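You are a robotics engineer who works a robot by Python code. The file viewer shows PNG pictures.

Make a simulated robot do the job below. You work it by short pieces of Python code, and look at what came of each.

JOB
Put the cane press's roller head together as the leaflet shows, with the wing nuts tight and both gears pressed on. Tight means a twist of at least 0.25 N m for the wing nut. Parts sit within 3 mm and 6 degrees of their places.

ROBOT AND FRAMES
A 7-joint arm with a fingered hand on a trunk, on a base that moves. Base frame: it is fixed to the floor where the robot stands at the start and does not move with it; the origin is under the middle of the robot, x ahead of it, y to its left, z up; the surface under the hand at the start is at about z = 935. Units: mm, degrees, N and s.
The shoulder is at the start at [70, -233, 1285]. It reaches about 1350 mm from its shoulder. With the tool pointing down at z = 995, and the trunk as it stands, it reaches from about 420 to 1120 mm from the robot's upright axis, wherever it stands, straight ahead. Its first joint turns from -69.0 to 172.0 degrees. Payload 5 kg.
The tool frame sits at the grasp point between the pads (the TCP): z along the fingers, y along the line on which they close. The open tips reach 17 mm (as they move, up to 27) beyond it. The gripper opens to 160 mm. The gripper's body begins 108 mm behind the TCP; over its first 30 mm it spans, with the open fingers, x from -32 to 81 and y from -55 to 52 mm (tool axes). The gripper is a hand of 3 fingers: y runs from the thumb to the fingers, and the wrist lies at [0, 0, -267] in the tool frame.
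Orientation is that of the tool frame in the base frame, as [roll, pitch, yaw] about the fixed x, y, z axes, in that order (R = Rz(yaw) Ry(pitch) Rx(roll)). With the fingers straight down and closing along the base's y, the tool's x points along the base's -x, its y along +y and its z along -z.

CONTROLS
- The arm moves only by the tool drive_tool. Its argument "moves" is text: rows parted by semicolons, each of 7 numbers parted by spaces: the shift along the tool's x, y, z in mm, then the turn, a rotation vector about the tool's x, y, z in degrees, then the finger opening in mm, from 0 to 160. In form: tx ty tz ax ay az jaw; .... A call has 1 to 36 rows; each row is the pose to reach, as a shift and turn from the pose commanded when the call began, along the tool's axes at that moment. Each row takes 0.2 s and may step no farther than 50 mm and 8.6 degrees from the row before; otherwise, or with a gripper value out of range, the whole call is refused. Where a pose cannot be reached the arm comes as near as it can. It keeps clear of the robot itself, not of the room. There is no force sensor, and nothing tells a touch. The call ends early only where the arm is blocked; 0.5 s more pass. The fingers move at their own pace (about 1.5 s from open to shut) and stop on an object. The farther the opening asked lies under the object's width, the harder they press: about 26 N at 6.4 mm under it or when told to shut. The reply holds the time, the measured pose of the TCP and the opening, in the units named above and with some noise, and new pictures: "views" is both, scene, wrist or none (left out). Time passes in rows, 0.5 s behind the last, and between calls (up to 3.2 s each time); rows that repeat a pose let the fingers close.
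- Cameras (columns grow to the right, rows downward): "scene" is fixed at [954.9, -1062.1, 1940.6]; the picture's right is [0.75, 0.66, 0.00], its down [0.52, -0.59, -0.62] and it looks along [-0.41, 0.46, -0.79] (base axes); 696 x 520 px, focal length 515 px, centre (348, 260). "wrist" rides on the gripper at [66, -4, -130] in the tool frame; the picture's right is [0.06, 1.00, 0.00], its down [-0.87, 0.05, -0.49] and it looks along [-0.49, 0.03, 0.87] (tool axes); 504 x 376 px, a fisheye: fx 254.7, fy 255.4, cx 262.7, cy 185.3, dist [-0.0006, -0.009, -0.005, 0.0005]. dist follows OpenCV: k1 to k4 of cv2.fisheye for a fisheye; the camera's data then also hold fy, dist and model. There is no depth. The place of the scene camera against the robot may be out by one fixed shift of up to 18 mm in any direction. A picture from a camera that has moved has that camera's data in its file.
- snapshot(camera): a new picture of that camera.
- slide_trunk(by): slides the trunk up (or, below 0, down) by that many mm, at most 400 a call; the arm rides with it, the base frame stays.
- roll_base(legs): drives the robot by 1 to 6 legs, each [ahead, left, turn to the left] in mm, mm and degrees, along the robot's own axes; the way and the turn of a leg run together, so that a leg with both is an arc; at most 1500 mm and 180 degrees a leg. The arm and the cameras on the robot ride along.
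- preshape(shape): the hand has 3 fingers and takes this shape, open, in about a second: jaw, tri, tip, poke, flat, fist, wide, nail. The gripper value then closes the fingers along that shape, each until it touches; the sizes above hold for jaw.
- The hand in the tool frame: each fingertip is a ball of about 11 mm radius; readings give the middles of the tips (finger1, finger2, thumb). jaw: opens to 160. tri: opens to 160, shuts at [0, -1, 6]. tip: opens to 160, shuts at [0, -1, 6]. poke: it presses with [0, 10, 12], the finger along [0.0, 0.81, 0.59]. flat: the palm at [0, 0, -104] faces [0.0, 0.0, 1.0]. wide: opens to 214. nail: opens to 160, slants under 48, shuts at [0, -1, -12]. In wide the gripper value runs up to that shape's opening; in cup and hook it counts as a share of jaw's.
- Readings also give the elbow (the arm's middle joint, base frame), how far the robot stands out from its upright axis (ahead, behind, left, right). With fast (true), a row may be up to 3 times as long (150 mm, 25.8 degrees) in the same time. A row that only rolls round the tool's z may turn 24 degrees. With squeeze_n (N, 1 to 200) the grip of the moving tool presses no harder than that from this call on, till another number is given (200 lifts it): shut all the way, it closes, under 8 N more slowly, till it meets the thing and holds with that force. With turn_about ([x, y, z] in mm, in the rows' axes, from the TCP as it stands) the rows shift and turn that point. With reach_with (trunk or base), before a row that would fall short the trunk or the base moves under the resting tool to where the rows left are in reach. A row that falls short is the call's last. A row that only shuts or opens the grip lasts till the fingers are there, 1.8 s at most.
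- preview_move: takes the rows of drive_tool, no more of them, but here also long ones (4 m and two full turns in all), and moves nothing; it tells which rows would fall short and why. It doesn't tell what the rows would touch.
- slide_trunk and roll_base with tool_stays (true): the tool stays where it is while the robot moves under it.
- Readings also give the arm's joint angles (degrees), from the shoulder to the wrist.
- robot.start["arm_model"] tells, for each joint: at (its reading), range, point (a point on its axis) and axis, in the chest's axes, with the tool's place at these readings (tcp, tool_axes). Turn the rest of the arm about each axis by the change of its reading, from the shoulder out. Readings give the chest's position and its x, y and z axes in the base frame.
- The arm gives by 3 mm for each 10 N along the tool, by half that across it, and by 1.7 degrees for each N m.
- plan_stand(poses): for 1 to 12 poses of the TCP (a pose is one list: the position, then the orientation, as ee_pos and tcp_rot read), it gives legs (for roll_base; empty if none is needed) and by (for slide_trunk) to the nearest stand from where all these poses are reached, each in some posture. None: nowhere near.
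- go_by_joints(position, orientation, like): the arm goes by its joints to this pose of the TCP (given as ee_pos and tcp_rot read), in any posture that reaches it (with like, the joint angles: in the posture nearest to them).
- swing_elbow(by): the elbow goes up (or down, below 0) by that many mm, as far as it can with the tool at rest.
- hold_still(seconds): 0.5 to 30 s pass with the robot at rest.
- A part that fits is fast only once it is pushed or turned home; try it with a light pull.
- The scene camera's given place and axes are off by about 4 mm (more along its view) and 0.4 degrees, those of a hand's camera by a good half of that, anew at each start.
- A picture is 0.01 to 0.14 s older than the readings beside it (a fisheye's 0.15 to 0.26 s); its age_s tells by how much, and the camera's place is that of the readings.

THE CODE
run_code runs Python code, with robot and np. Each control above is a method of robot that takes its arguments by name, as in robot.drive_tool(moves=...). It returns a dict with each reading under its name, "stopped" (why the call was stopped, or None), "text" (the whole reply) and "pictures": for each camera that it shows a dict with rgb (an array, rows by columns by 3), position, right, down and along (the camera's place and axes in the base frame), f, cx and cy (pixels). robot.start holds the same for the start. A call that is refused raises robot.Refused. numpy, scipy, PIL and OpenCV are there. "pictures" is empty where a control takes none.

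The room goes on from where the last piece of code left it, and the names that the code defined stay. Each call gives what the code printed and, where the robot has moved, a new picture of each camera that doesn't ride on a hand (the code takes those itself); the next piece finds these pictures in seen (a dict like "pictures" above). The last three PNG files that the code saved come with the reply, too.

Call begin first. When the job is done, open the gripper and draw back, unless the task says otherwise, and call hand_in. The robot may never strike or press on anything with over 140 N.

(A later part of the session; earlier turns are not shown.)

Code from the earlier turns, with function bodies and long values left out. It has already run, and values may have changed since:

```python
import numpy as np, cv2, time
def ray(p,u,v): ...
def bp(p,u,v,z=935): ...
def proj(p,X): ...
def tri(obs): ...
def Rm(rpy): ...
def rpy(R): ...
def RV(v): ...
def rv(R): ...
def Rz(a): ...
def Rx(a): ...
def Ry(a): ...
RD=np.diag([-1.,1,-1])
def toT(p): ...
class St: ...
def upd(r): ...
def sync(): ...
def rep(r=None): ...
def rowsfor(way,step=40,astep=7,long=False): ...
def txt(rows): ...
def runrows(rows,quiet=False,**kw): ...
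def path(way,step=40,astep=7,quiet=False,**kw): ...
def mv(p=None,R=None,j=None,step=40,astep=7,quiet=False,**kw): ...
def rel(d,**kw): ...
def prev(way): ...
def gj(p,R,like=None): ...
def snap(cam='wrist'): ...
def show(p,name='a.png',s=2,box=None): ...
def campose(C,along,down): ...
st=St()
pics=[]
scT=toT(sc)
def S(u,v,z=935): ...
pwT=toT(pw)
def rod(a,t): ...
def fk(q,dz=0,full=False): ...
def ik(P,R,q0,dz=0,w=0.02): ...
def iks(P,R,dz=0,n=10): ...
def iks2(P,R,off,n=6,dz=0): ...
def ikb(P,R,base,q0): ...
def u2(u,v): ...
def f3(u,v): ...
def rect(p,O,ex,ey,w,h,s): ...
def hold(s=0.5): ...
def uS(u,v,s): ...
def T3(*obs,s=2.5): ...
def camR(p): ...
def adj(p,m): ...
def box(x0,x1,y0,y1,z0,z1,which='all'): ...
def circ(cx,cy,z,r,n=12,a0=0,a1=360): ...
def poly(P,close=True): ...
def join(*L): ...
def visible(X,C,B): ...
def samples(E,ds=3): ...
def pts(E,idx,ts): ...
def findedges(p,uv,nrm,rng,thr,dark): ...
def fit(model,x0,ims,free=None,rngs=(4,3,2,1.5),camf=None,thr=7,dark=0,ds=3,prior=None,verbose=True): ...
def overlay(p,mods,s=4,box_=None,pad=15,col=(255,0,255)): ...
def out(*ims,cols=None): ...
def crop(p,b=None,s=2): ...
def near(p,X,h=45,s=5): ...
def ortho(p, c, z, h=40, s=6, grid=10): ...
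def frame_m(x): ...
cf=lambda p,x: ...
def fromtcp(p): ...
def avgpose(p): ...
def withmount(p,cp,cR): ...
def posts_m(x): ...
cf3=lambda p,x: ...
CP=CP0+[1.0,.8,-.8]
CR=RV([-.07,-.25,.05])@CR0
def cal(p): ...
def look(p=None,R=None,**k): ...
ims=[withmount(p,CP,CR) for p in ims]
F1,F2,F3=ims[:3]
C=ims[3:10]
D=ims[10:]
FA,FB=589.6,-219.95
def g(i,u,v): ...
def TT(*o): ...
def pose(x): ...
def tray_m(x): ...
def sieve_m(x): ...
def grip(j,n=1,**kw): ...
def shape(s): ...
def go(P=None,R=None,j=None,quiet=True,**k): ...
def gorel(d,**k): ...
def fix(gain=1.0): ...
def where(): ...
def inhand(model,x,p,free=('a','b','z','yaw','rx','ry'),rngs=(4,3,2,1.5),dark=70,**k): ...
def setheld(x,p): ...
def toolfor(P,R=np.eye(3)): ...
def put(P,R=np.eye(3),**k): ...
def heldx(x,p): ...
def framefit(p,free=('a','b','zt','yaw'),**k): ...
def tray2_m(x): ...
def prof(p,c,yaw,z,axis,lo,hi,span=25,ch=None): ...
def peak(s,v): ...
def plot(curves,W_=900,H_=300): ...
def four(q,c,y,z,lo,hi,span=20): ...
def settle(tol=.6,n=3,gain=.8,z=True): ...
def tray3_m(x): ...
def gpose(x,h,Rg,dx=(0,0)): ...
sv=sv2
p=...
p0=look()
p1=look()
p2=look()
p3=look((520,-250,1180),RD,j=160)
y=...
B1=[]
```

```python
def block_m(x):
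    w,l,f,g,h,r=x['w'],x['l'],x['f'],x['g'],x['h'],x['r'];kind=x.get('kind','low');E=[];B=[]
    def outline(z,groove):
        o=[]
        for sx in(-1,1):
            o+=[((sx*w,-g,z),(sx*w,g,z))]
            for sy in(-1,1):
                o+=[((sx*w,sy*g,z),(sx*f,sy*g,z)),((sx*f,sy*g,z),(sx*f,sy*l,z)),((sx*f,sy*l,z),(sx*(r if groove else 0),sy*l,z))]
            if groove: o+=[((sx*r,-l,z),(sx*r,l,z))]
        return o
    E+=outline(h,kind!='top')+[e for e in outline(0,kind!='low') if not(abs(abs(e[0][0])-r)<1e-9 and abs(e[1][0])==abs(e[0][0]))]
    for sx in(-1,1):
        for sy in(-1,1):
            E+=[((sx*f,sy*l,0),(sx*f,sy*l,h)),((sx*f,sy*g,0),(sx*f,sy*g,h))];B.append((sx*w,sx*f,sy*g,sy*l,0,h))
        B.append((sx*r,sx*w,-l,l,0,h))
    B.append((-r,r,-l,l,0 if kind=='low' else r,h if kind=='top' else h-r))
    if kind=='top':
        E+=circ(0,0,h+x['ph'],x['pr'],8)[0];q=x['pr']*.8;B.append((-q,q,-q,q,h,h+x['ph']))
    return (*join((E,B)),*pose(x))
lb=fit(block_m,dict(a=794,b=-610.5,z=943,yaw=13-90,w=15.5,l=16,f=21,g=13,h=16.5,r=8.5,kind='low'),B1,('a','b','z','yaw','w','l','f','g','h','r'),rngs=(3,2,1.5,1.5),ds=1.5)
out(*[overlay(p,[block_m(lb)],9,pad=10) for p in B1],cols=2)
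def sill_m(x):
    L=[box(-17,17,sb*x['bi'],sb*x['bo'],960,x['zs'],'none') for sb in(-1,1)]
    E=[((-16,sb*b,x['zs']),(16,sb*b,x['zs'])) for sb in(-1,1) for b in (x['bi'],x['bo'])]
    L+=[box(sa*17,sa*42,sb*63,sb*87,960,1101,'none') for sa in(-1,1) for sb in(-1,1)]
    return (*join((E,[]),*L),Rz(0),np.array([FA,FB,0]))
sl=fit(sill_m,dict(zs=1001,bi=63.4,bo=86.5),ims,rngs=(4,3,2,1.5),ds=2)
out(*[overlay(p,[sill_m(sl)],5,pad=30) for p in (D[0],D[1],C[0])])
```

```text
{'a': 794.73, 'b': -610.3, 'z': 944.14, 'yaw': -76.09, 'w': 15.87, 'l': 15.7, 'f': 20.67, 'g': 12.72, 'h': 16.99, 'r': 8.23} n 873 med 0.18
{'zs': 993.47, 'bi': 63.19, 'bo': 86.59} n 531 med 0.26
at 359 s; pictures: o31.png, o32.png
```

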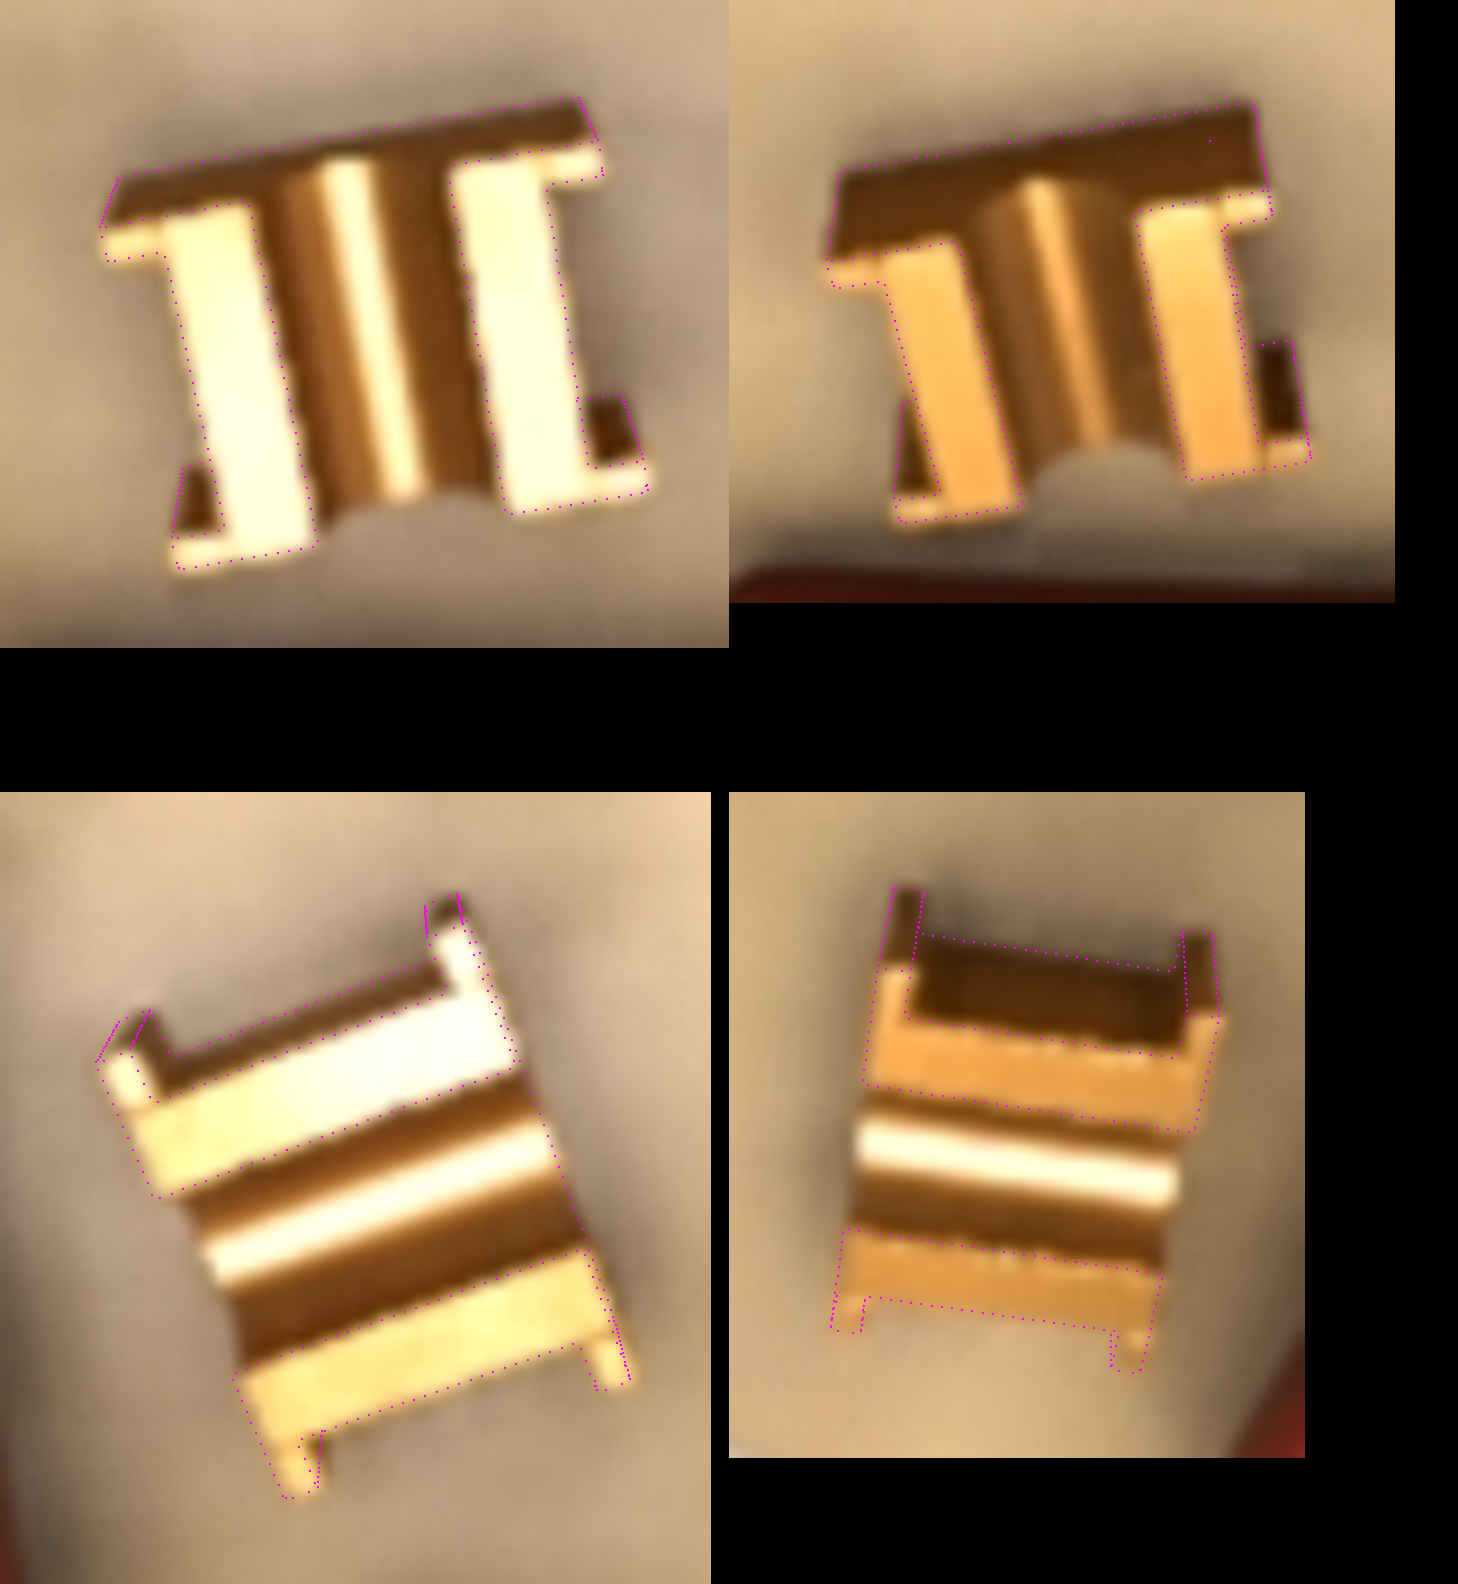

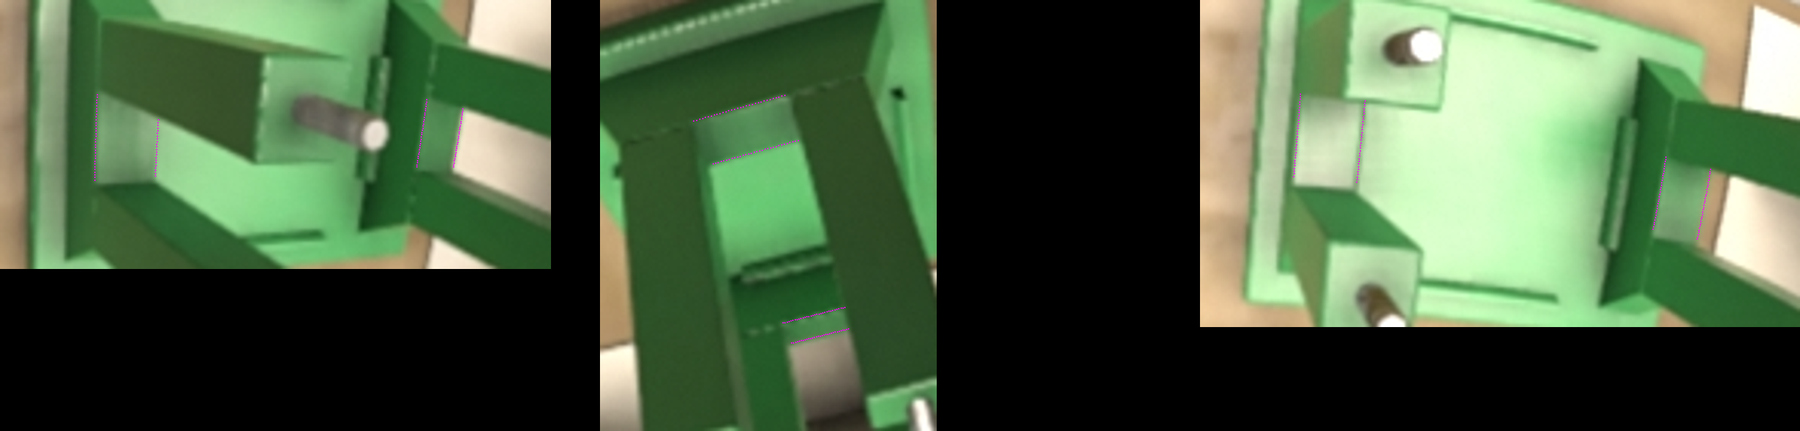

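```python
toolcam=dict(pics[-1]); toolcam['position']=CP; toolcam['right'],toolcam['down'],toolcam['along']=CR.T
def onx(u,v,x):
    d=ray(toolcam,u,v); return CP+d*(x-CP[0])/d[0]
for nm,(u,v,x) in dict(th_pip30=(100+38/2,60+268/2,14),th_dip30=(100+181/2,60+207/2,12),f_dip30=(100+511/2,60+171/2,26),f_pip30=(100+625/2,60+240/2,27),th_pip160=(238/2.5,497/2.5,14),th_dip160=(268/2.5,405/2.5,12),f_dip160=(1055/2.5,393/2.5,26),f_pip160=(1105/2.5,475/2.5,27),th_pip105=(205/2.5,508/2.5,14),f_pip105=(1105/2.5,475/2.5,27)).items(): print(nm,onx(u,v,x))
# leaflet top edge
q=C[4]; out(crop(C[2],None,2),crop(C[3],None,2),crop(F1,None,2),crop(D[0],None,2),cols=2)
print(tri([(scT,150+785/3,110+37/3),(pwT,222,-5)])[0])
for z in (1200,1215,1230): print(bp(scT,150+785/3,110+37/3,z),bp(scT,150+1131/3,110+448/3,z),bp(pwT,139,234,z),bp(pwT,200,50,z))
```

```text
th_pip30 [ 14.   -59.45 -51.75]
th_dip30 [ 12.   -36.98 -16.55]
f_dip30 [ 26.    46.27 -13.47]
f_pip30 [ 27.    59.61 -50.44]
th_pip160 [ 14.   -69.04 -56.69]
th_dip160 [ 12.   -86.46 -18.05]
f_dip160 [ 26.    85.78 -19.41]
f_pip160 [ 27.    71.66 -57.36]
th_pip105 [ 14.   -73.76 -60.66]
f_pip105 [ 27.    71.66 -57.36]
[ 579.7   -65.02 1262.85]
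[ 470.91  -36.3  1200.  ] [ 912.66  -44.47 1200.  ] [ 901.33  -44.92 1200.  ] [ 655.29  -46.76 1200.  ]
[ 487.73  -47.48 1215.  ] [ 920.53  -55.5  1215.  ] [ 884.93  -41.65 1215.  ] [ 654.06  -43.38 1215.  ]
[ 504.55  -58.67 1230.  ] [ 928.4   -66.52 1230.  ] [ 868.52  -38.38 1230.  ] [ 652.83  -40.   1230.  ]
at 359 s; pictures: o33.png
```

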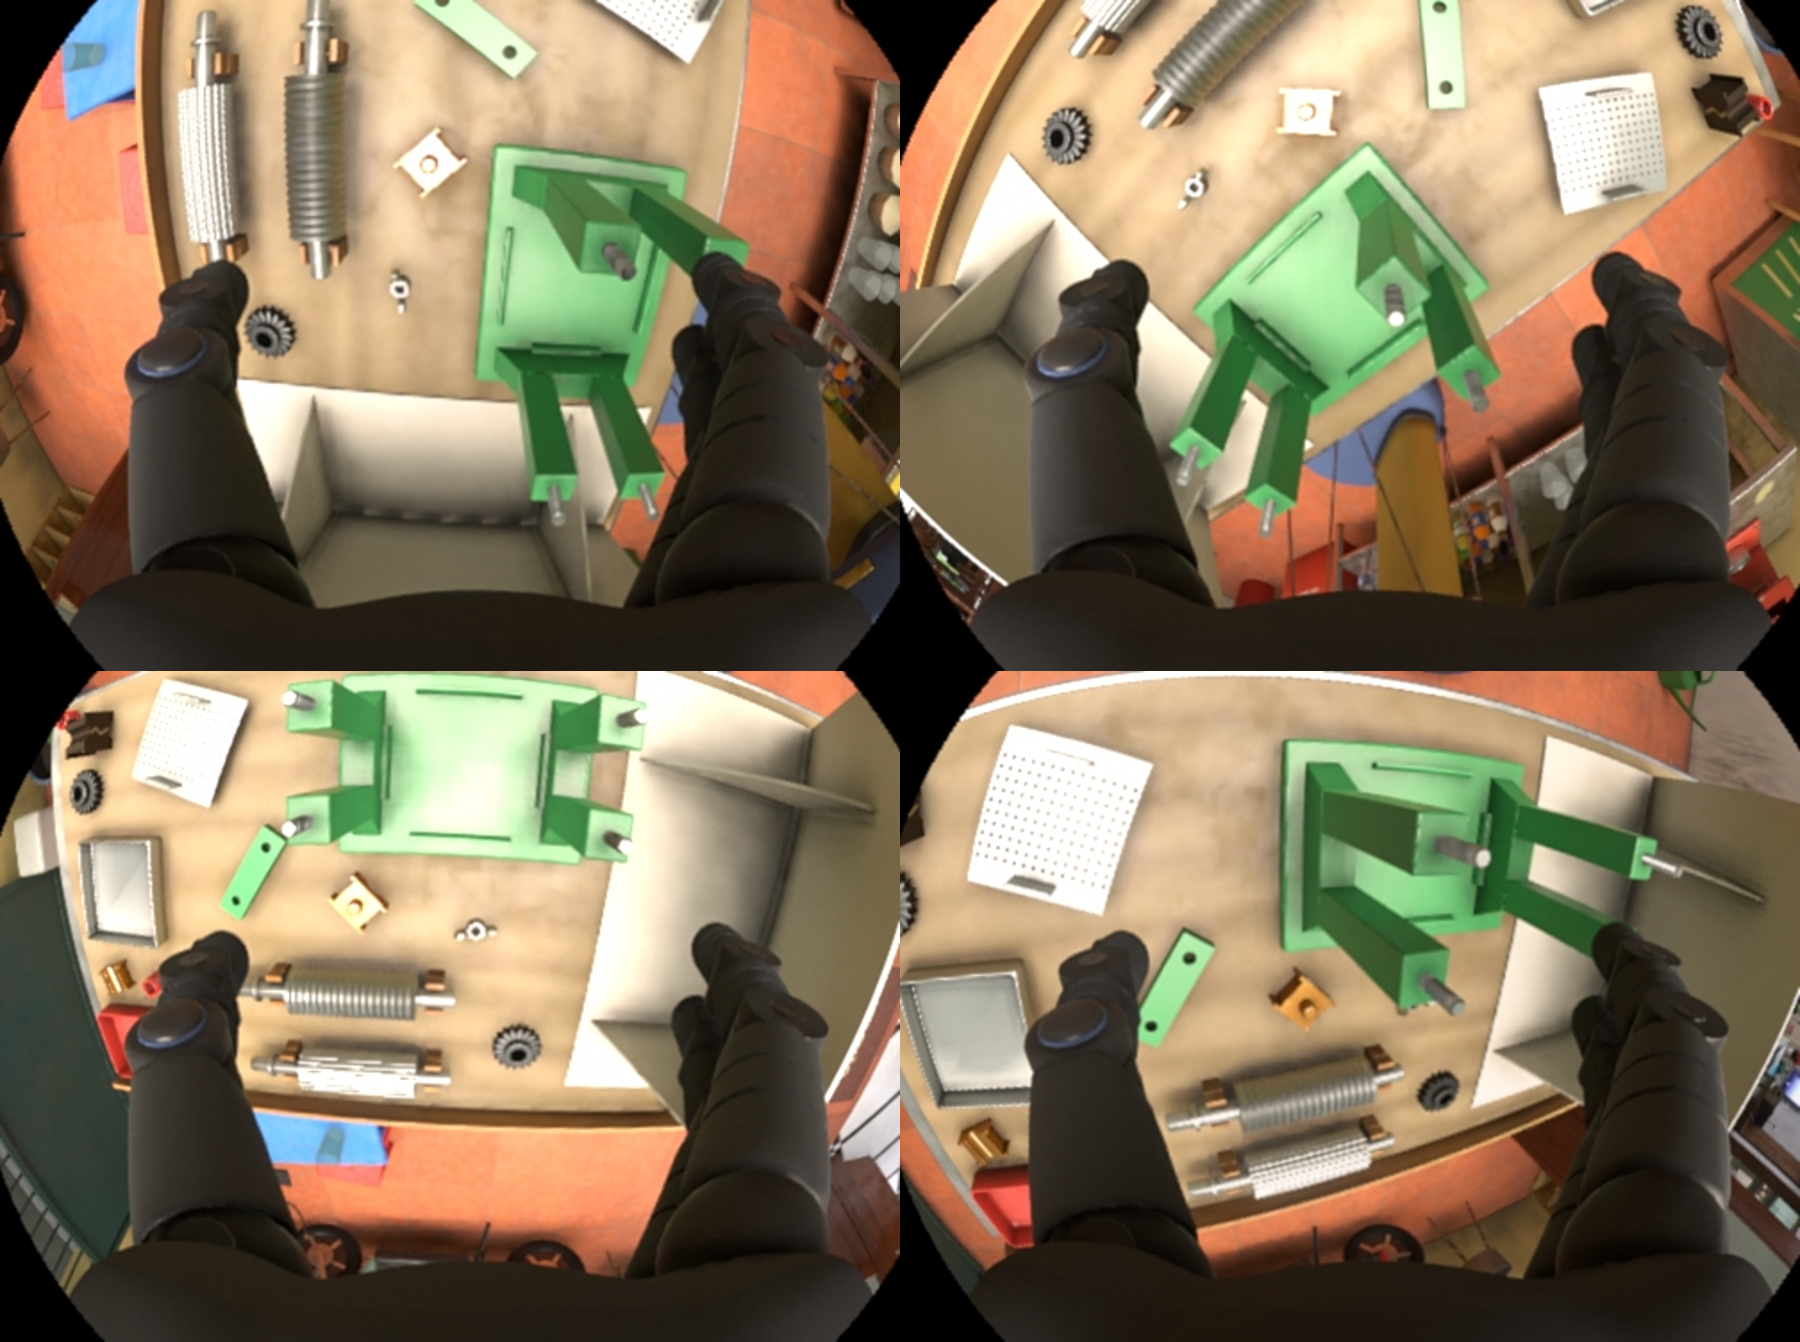

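```python
out(*[ortho(p,(820,-590),966,55,7) for p in (B1[0],B1[1],B1[2],B1[3])],cols=2)
```

```text
at 359 s; pictures: o34.png
```

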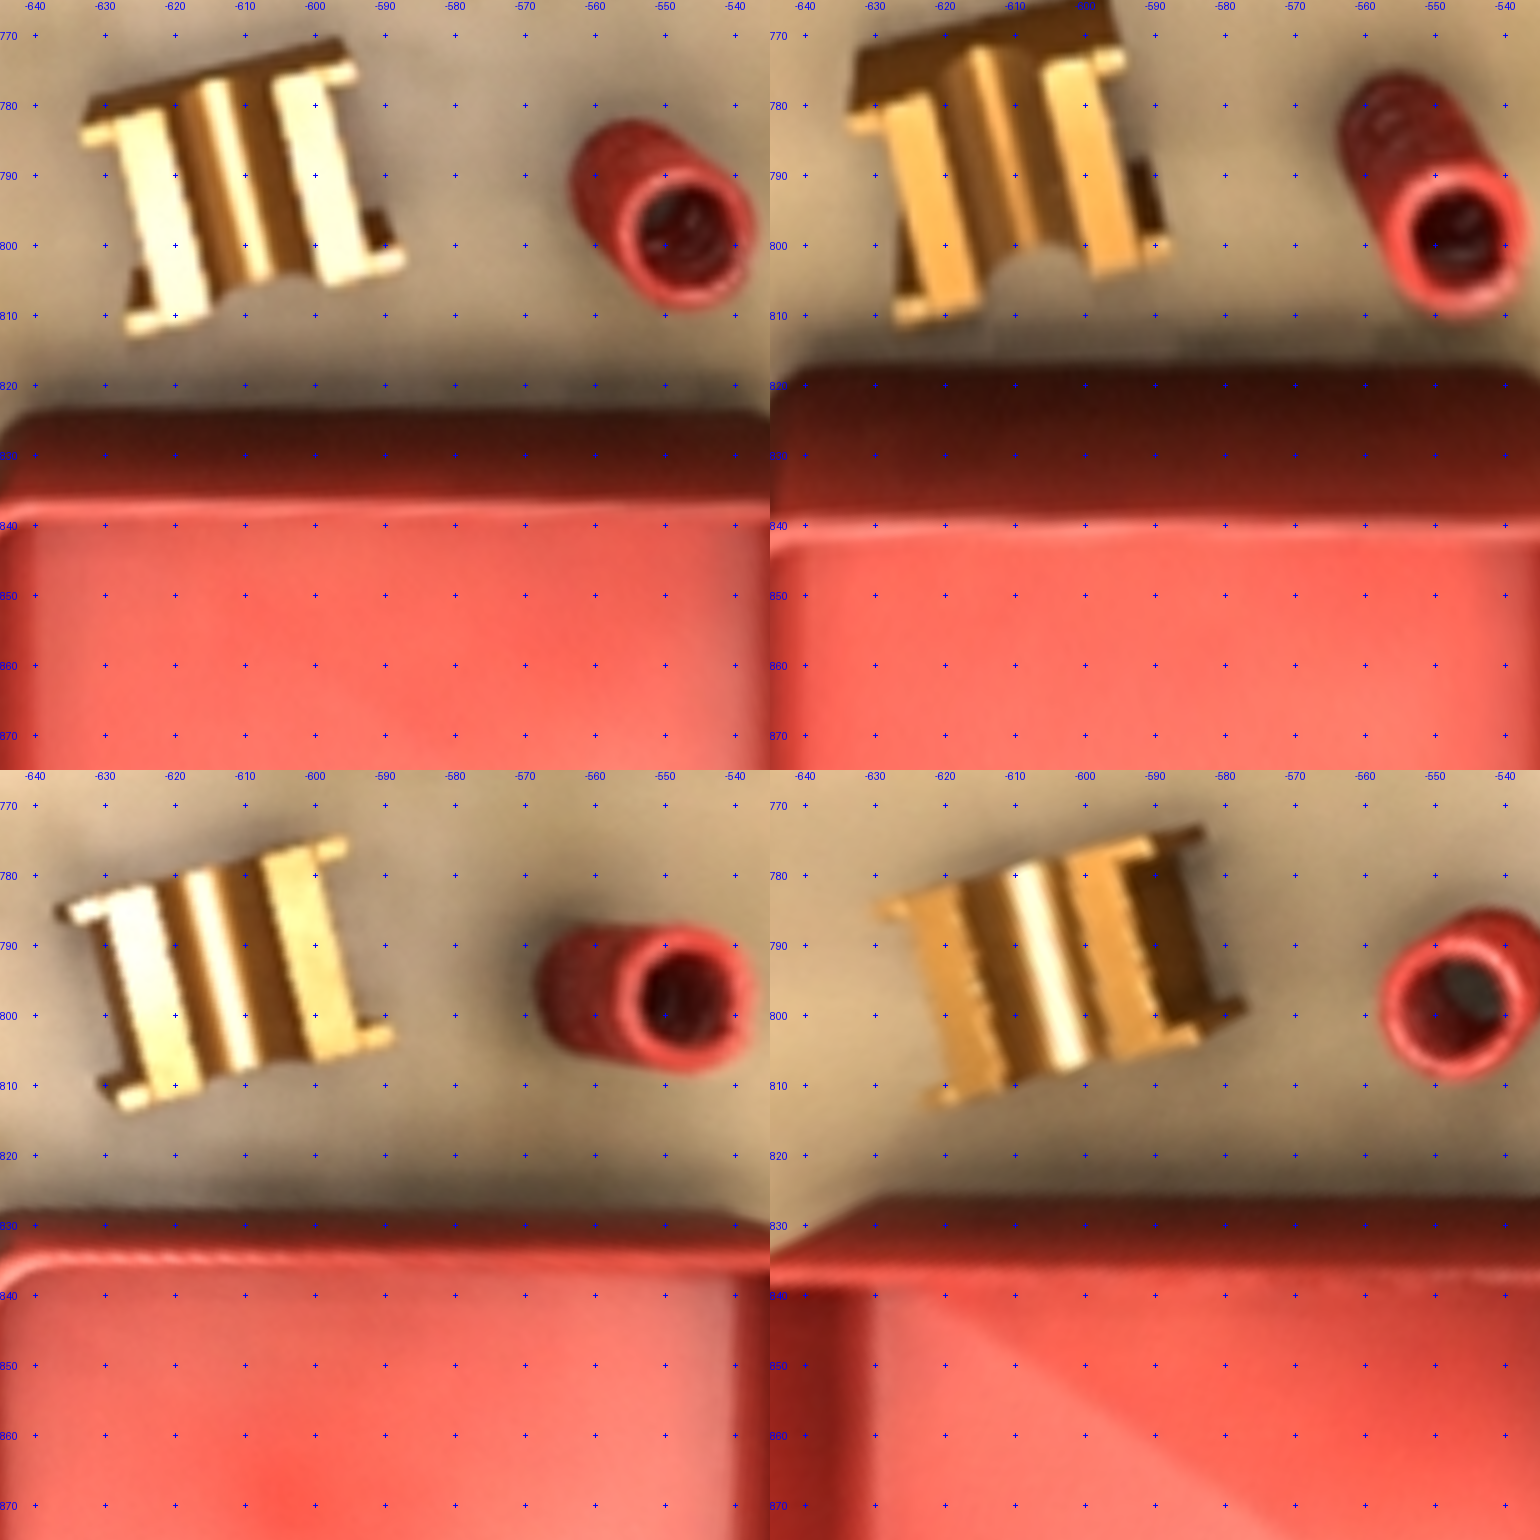

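```python
print(st.r['fingertips'])
tip=np.array([-.5,-91,5.8])
Rp=Rz(104)@Rx(15)@RD
print(Rp@tip,Rp@[0,90,6])
def thumb(X,R=None,**k):
    R=st.gR if R is None else R
    return go(np.array(X,float)-R@tip,R,**k)
mv((740,-580,1070),quiet=True); thumb((794.7,-610.3,1050),Rp); thumb((794.7,-610.3,985),step=20); p=settle(); print(st.r['fingertips'])
out(overlay(p,[block_m(lb)],2,(0,0,504,376)))
```

```text
[[14.4, 90.3, 7.2], [-15.9, 90.8, 6.2], [0.8, -91.9, 4.7]]
[ 83.71  21.39 -29.15] [-85.86 -21.41  17.5 ]
settled 2 at [ 710.7  -631.07 1015.72] dev [-0.29  0.62  1.56] rdev [-0.04 -0.14  0.16] off [-0.11  1.09  2.38] open 160.0
[[14.4, 90.3, 7.2], [-15.9, 90.8, 6.2], [0.8, -91.9, 4.7]]
at 372 s; pictures: scene, o35.png
```

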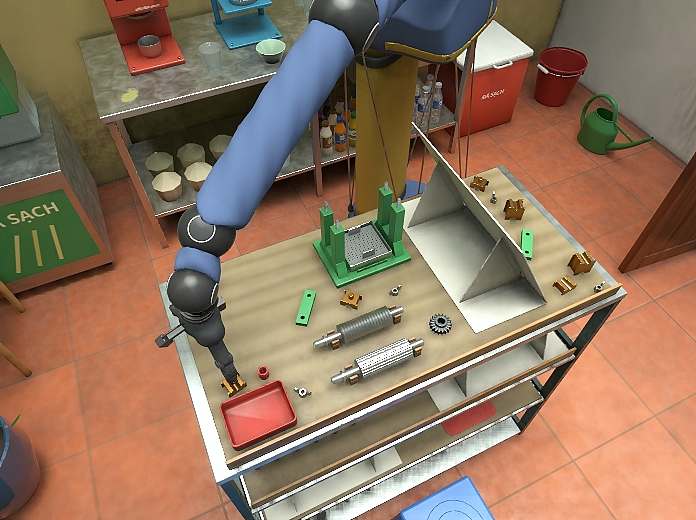

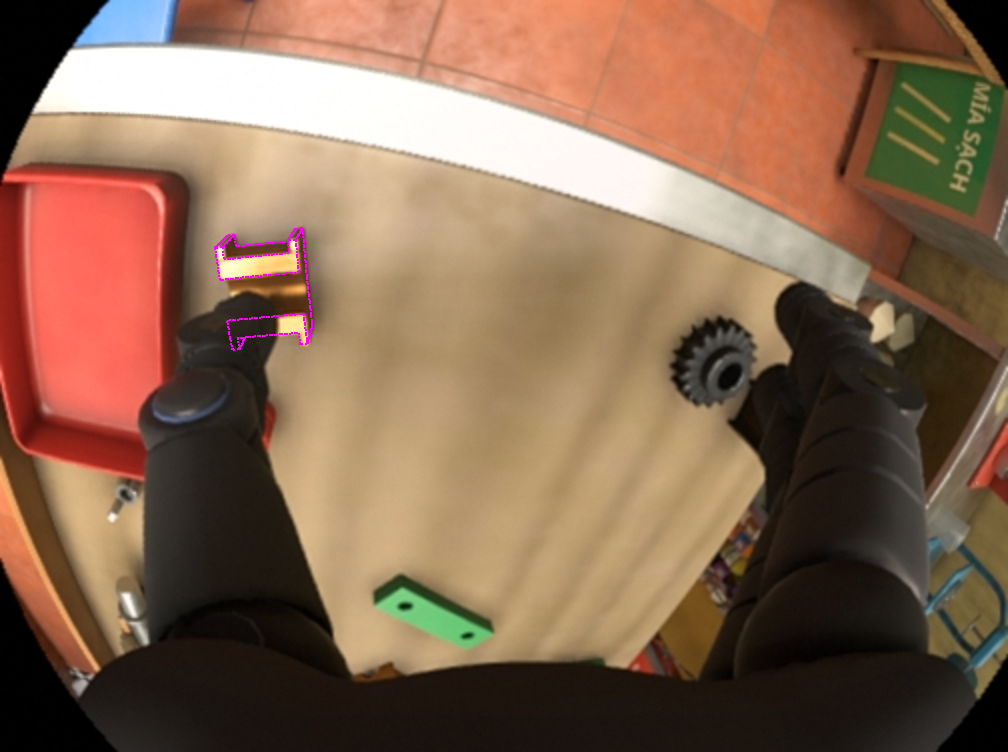

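```python
for z in (972,968,965.5):
    thumb((794.7,-610.3,z),step=4); where(); print(st.r['fingertips'][2])
thumb((775,-608,965.5),step=4); p=where()
out(near(p,(780,-610,955),60,5))
```

```text
at [ 709.71 -630.82 1002.8 ] dev [-1.28  0.87  1.65] rdev [-0.07 -0.14  0.15] open 160.0 q [-49, 108, -61, 44, 18, 64, -49]
[0.8, -91.9, 4.7]
at [ 709.84 -632.46  998.21] dev [-1.15 -0.77  1.05] rdev [ 0.02 -0.12  0.17] open 160.0 q [-50, 108, -60, 43, 17, 64, -49]
[0.8, -91.9, 4.7]
at [ 711.5  -630.63  996.04] dev [0.51 1.05 1.39] rdev [-0.07 -0.49  0.12] open 160.0 q [-50, 108, -60, 43, 17, 64, -49]
[0.8, -91.9, 4.7]
at [ 691.21 -628.86  995.52] dev [-0.08  0.52  0.86] rdev [ 0.04 -0.55  0.17] open 159.6 q [-47, 109, -64, 48, 19, 61, -49]
at 378 s; pictures: scene, o36.png
```

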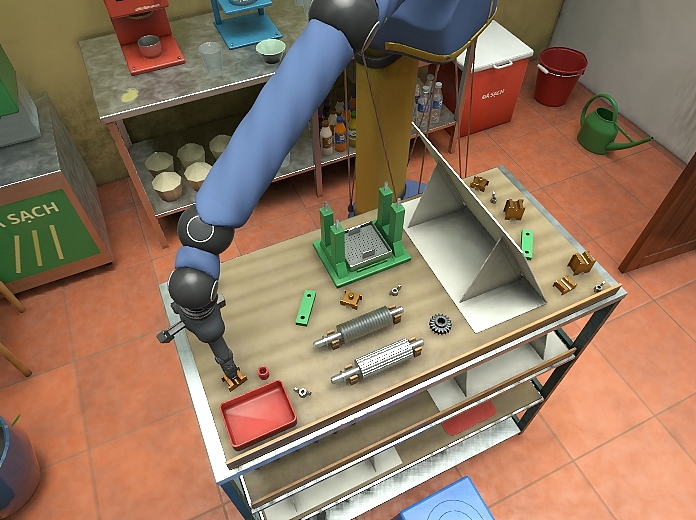

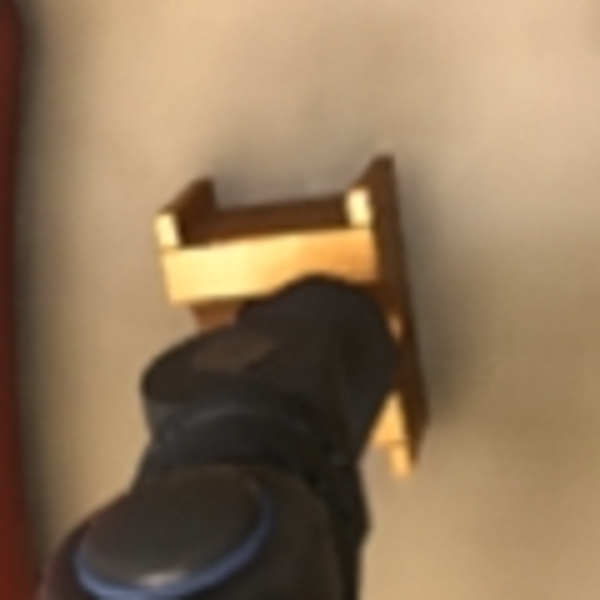

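```python
thumb((735,-595,965.3),step=5); p=where(); gorel([0,0,30],step=8)
go((735,-595,1010),Rz(104)@RD,60); p=look()
def blockfit(x,ps,free=('a','b','yaw'),rngs=(5,3,2,1.5),**k): return fit(block_m,dict(dict(rx=0,ry=0),**x),ps if isinstance(ps,list) else [ps],free,rngs=rngs,ds=1.5,**k)
def search(model,x,p,da=10,dy=20,sa=2,sy=4,dark=0):
    # coarse chamfer-like search on gradient strength
    g=cv2.GaussianBlur(p['rgb'].astype(np.float32),(0,0),1.0);gx=cv2.Sobel(g,-1,1,0);gy=cv2.Sobel(g,-1,0,1)
    E,B,R,t=model(x);idx,ts=samples(E,2);Xl=pts(E,idx,ts);Tn=E[idx,1]-E[idx,0];Tn/=np.linalg.norm(Tn,axis=1)[:,None];best=(-1,)
    for y in np.arange(-dy,dy+.1,sy):
        R2=Rz(y)@R;v=visible(Xl,R2.T@(p['position']-t),B);X=Xl[v]@R2.T+t
        d=proj(p,X+Tn[v]@R2.T)-proj(p,X);d/=np.linalg.norm(d,axis=1)[:,None]+1e-9
        for a in np.arange(-da,da+.1,sa):
            for b in np.arange(-da,da+.1,sa):
                uv=np.round(proj(p,X+[a,b,0])).astype(int);u=np.clip(uv[:,0],0,g.shape[1]-1);w=np.clip(uv[:,1],0,g.shape[0]-1)
                s=np.sqrt(np.linalg.norm(gx[w,u]*-d[:,1:2]+gy[w,u]*d[:,0:1],axis=1)).mean()
                if s>best[0]: best=(s,a,b,y)
    return dict(x,a=x['a']+best[1],b=x['b']+best[2],yaw=x['yaw']+best[3])
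y=blockfit(search(block_m,dict(lb,a=742,b=-596),p,12,24,1.5),p,rngs=(3,2,1.5))
out(overlay(p,[block_m(y)],8))
```

```text
at [ 649.71 -614.91  995.72] dev [-1.58  1.48  1.26] rdev [-0.03 -0.48  0.16] open 159.4 q [-43, 113, -71, 58, 21, 55, -49]
{'a': 746.39, 'b': -591.89, 'yaw': -79.48} n 208 med 0.21
at 384 s; pictures: scene, o37.png
```

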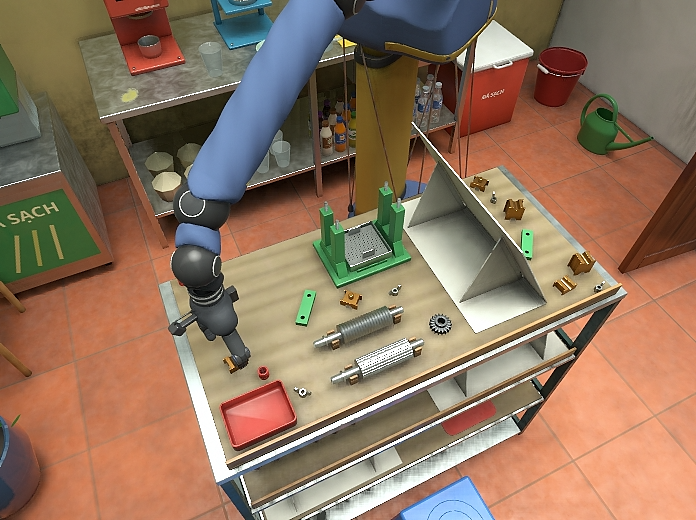

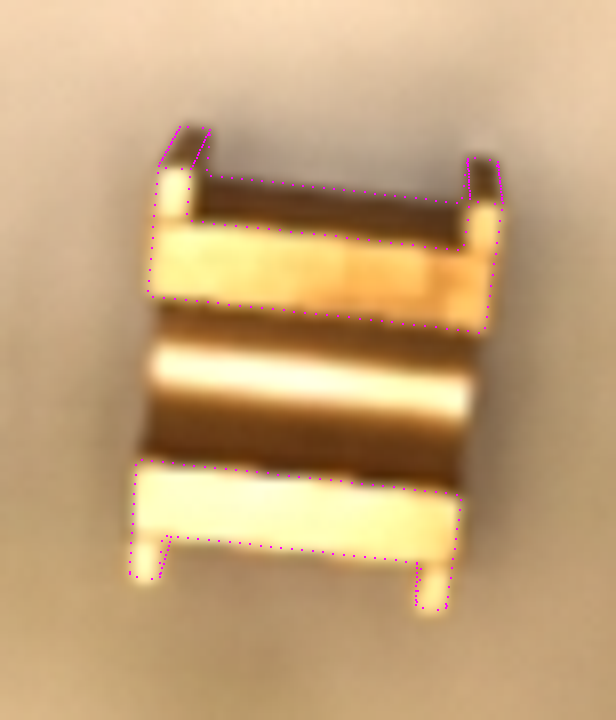

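```python
lb1=dict(y,yaw=y['yaw']+180)
P,R=gpose(lb1,12.5,RD); go(P+[0,0,20],R,46,step=15); settle(); go(P,step=6); p=settle(); y=blockfit(lb1,p,rngs=(2,1.5),dark=50)
grip(0,squeeze_n=12); p0=where(); gorel([0,0,25],step=6); p=where()
y=blockfit(dict(lb1,z=969),p,('a','b','z','yaw','rx','ry'),rngs=(3,2,1.5),dark=50)
out(overlay(p0,[block_m(lb1)],8,pad=20),overlay(p,[block_m(y)],8,pad=20))
```

```text
settled 2 at [ 745.06 -591.4   982.66] dev [-0.54  0.63  0.22] rdev [ 0.07 -0.    0.19] off [-0.19  0.5   3.6 ] open 46.0
settled 2 at [ 745.89 -591.67  962.52] dev [0.29 0.36 0.08] rdev [-0.   -0.02  0.16] off [-0.13  1.31  4.03] open 46.7
{'a': 746.7, 'b': -591.42, 'yaw': 100.27} n 200 med 0.28
open 34.4 tips [[15.0, 28.3, 5.9], [-15.5, 28.2, 6.1], [-1.3, -28.7, 5.7]]
at [ 746.38 -591.92  962.8 ] dev [0.78 0.11 0.37] rdev [ 0.05 -0.31  0.21] open 28.5 q [-36, 108, -65, 53, 19, 50, -46]
at [ 745.32 -591.43  985.29] dev [-0.28  0.6  -2.15] rdev [-0.04 -0.04  0.21] open 0.0 q [-33, 110, -68, 54, 20, 51, -46]
{'a': 747.28, 'b': -595.53, 'z': 976.01, 'yaw': 100.61, 'rx': 1.81, 'ry': 1.44} n 66 med 0.36
at 395 s; pictures: scene, o38.png
```

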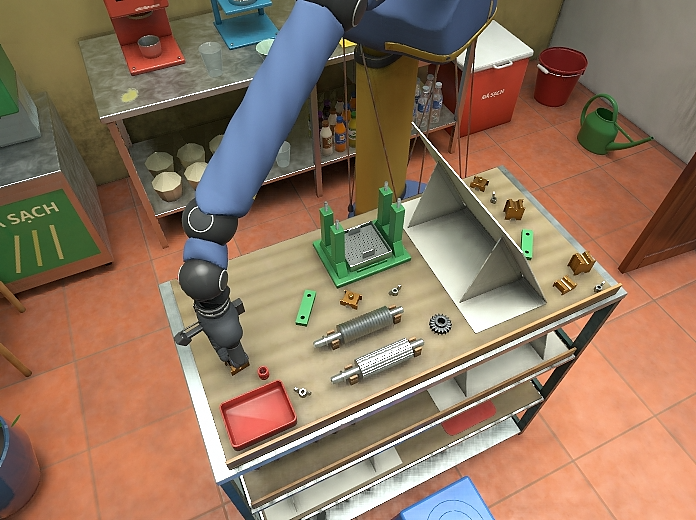

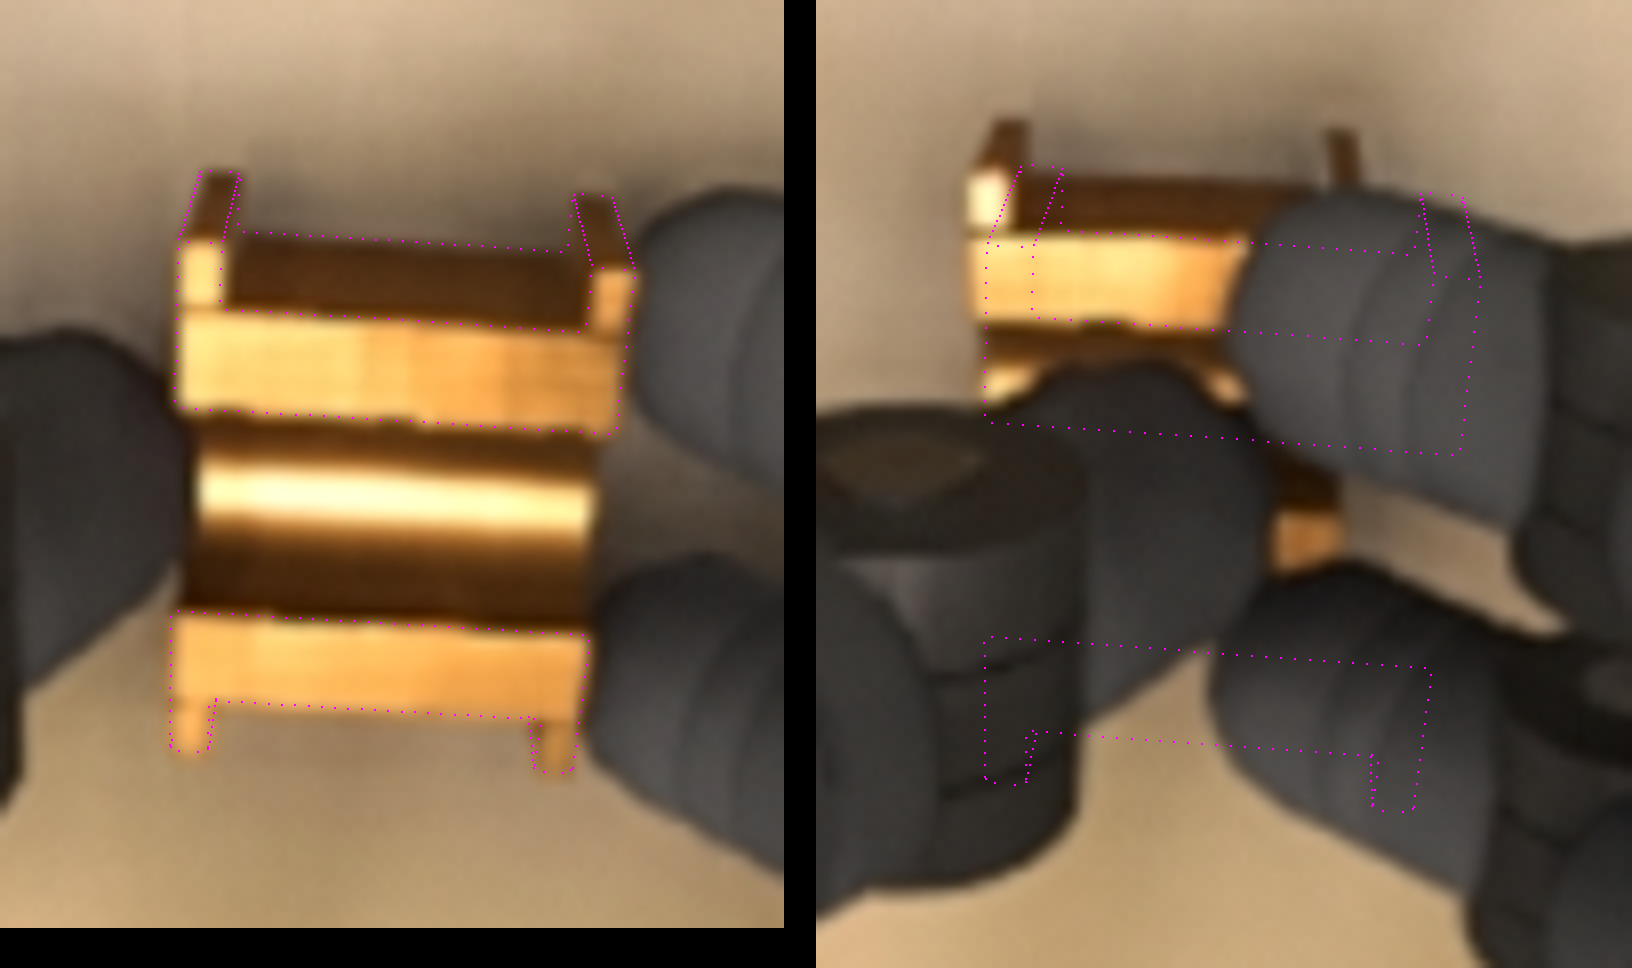

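```python
gorel([0,0,8]); grip(60); p=look()
y=blockfit(search(block_m,lb1,p,8,12,1.5),p,rngs=(3,2,1.5),dark=50)
out(overlay(p,[block_m(y)],8))
```

```text
open 59.5 tips [[14.9, 39.3, 7.5], [-14.4, 40.4, 6.3], [0.8, -41.8, 4.4]]
{'a': 751.73, 'b': -589.65, 'yaw': 101.42} n 204 med 0.2
at 398 s; pictures: scene, o39.png
```

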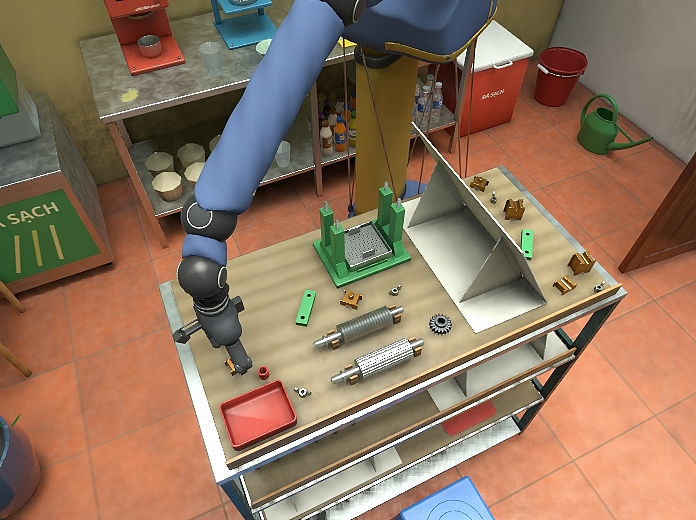

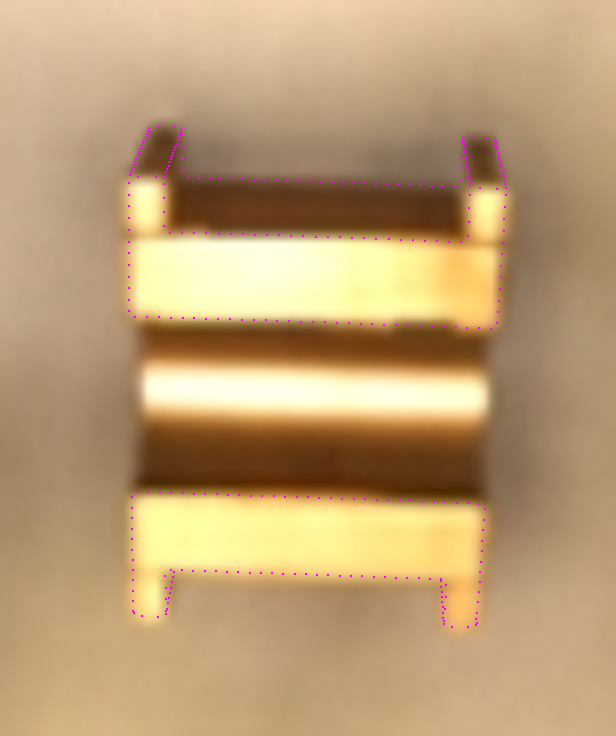

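```python
lb1=dict(y)
P,R=gpose(lb1,13,RD,dx=(5,0)); go(P+[0,0,15],R,46,step=15); go(P,step=6); p=settle()
for i in range(5):
    gorel([0,0,-1]); p=where(); print(st.r['fingertips'])
```

```text
settled 1 at [ 749.88 -584.98  962.89] dev [-0.07 -0.07 -0.04] rdev [-0.05 -0.02  0.11] off [-0.67  1.34  4.27] open 45.6
at [ 749.75 -585.32  962.51] dev [-0.2  -0.41  0.57] rdev [-0.12  0.02  0.09] open 43.5 q [-37, 109, -64, 53, 18, 50, -47]
[[14.7, 29.8, 6.1], [-15.4, 30.5, 5.9], [-0.5, -31.0, 3.5]]
at [ 750.89 -584.99  962.68] dev [ 0.93 -0.08  1.75] rdev [-0.07 -0.    0.13] open 46.0 q [-37, 109, -64, 53, 18, 50, -47]
[[14.5, 33.7, 6.4], [-15.4, 32.9, 6.1], [-0.3, -34.9, 4.2]]
at [ 750.93 -584.97  962.68] dev [ 0.97 -0.06  2.75] rdev [-0.07  0.    0.13] open 46.0 q [-37, 109, -64, 53, 18, 50, -47]
[[14.5, 33.7, 6.4], [-14.9, 34.6, 5.8], [-0.3, -34.9, 4.2]]
at [ 751.57 -584.8   962.35] dev [1.61 0.11 3.42] rdev [-0.14  0.06  0.13] open 46.4 q [-37, 109, -63, 53, 18, 50, -47]
[[14.5, 33.7, 6.4], [-14.9, 34.6, 5.8], [-0.3, -34.9, 4.2]]
at [ 751.37 -584.94  962.86] dev [ 1.41 -0.03  4.92] rdev [-0.12  0.35  0.13] open 46.3 q [-38, 108, -63, 52, 18, 51, -47]
[[15.4, 34.0, 6.3], [-14.8, 33.5, 6.9], [-0.3, -36.1, 5.8]]
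at 406 s; pictures: scene
```

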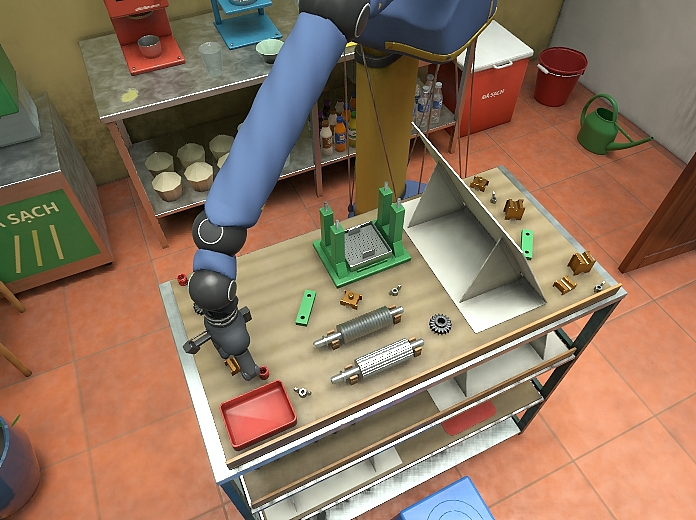

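```python
st.off[2]=3.0
go(P+[0,0,3],step=6); p=settle(.5); go(P+[0,0,.3]); p=where()
grip(0,squeeze_n=15); hold(1.0); p0=where(); print(st.r['fingertips'])
gorel([0,0,4],step=2); p1=where(); print(st.r['fingertips'])
out(near(p0,P,50,8),near(p1,P,50,8))
```

```text
settled 2 at [ 749.58 -584.14  966.27] dev [-0.38  0.77  0.34] rdev [-0.05 -0.16  0.09] off [-0.21  1.32  2.57] open 45.1
at [ 749.56 -584.81  962.82] dev [-0.39  0.1  -0.42] rdev [-0.08 -0.08  0.08] open 45.9 q [-36, 109, -64, 54, 19, 50, -47]
open 27.1 tips [[14.3, 22.3, 6.6], [-15.0, 22.8, 6.1], [-0.3, -25.4, 4.2]]
at [ 749.55 -584.18  962.86] dev [-0.4   0.73 -0.37] rdev [-0.06 -0.17  0.07] open 26.9 q [-36, 109, -64, 54, 19, 50, -47]
[[14.3, 22.3, 6.6], [-15.0, 22.8, 6.1], [-0.3, -25.4, 4.2]]
at [ 750.29 -584.68  969.63] dev [0.34 0.23 2.39] rdev [ 0.02 -0.37  0.12] open 20.7 q [-36, 109, -65, 54, 19, 50, -47]
[[15.1, 17.9, 5.4], [-14.7, 20.7, 5.8], [-1.0, -18.8, 2.9]]
at 414 s; pictures: scene, o40.png
```

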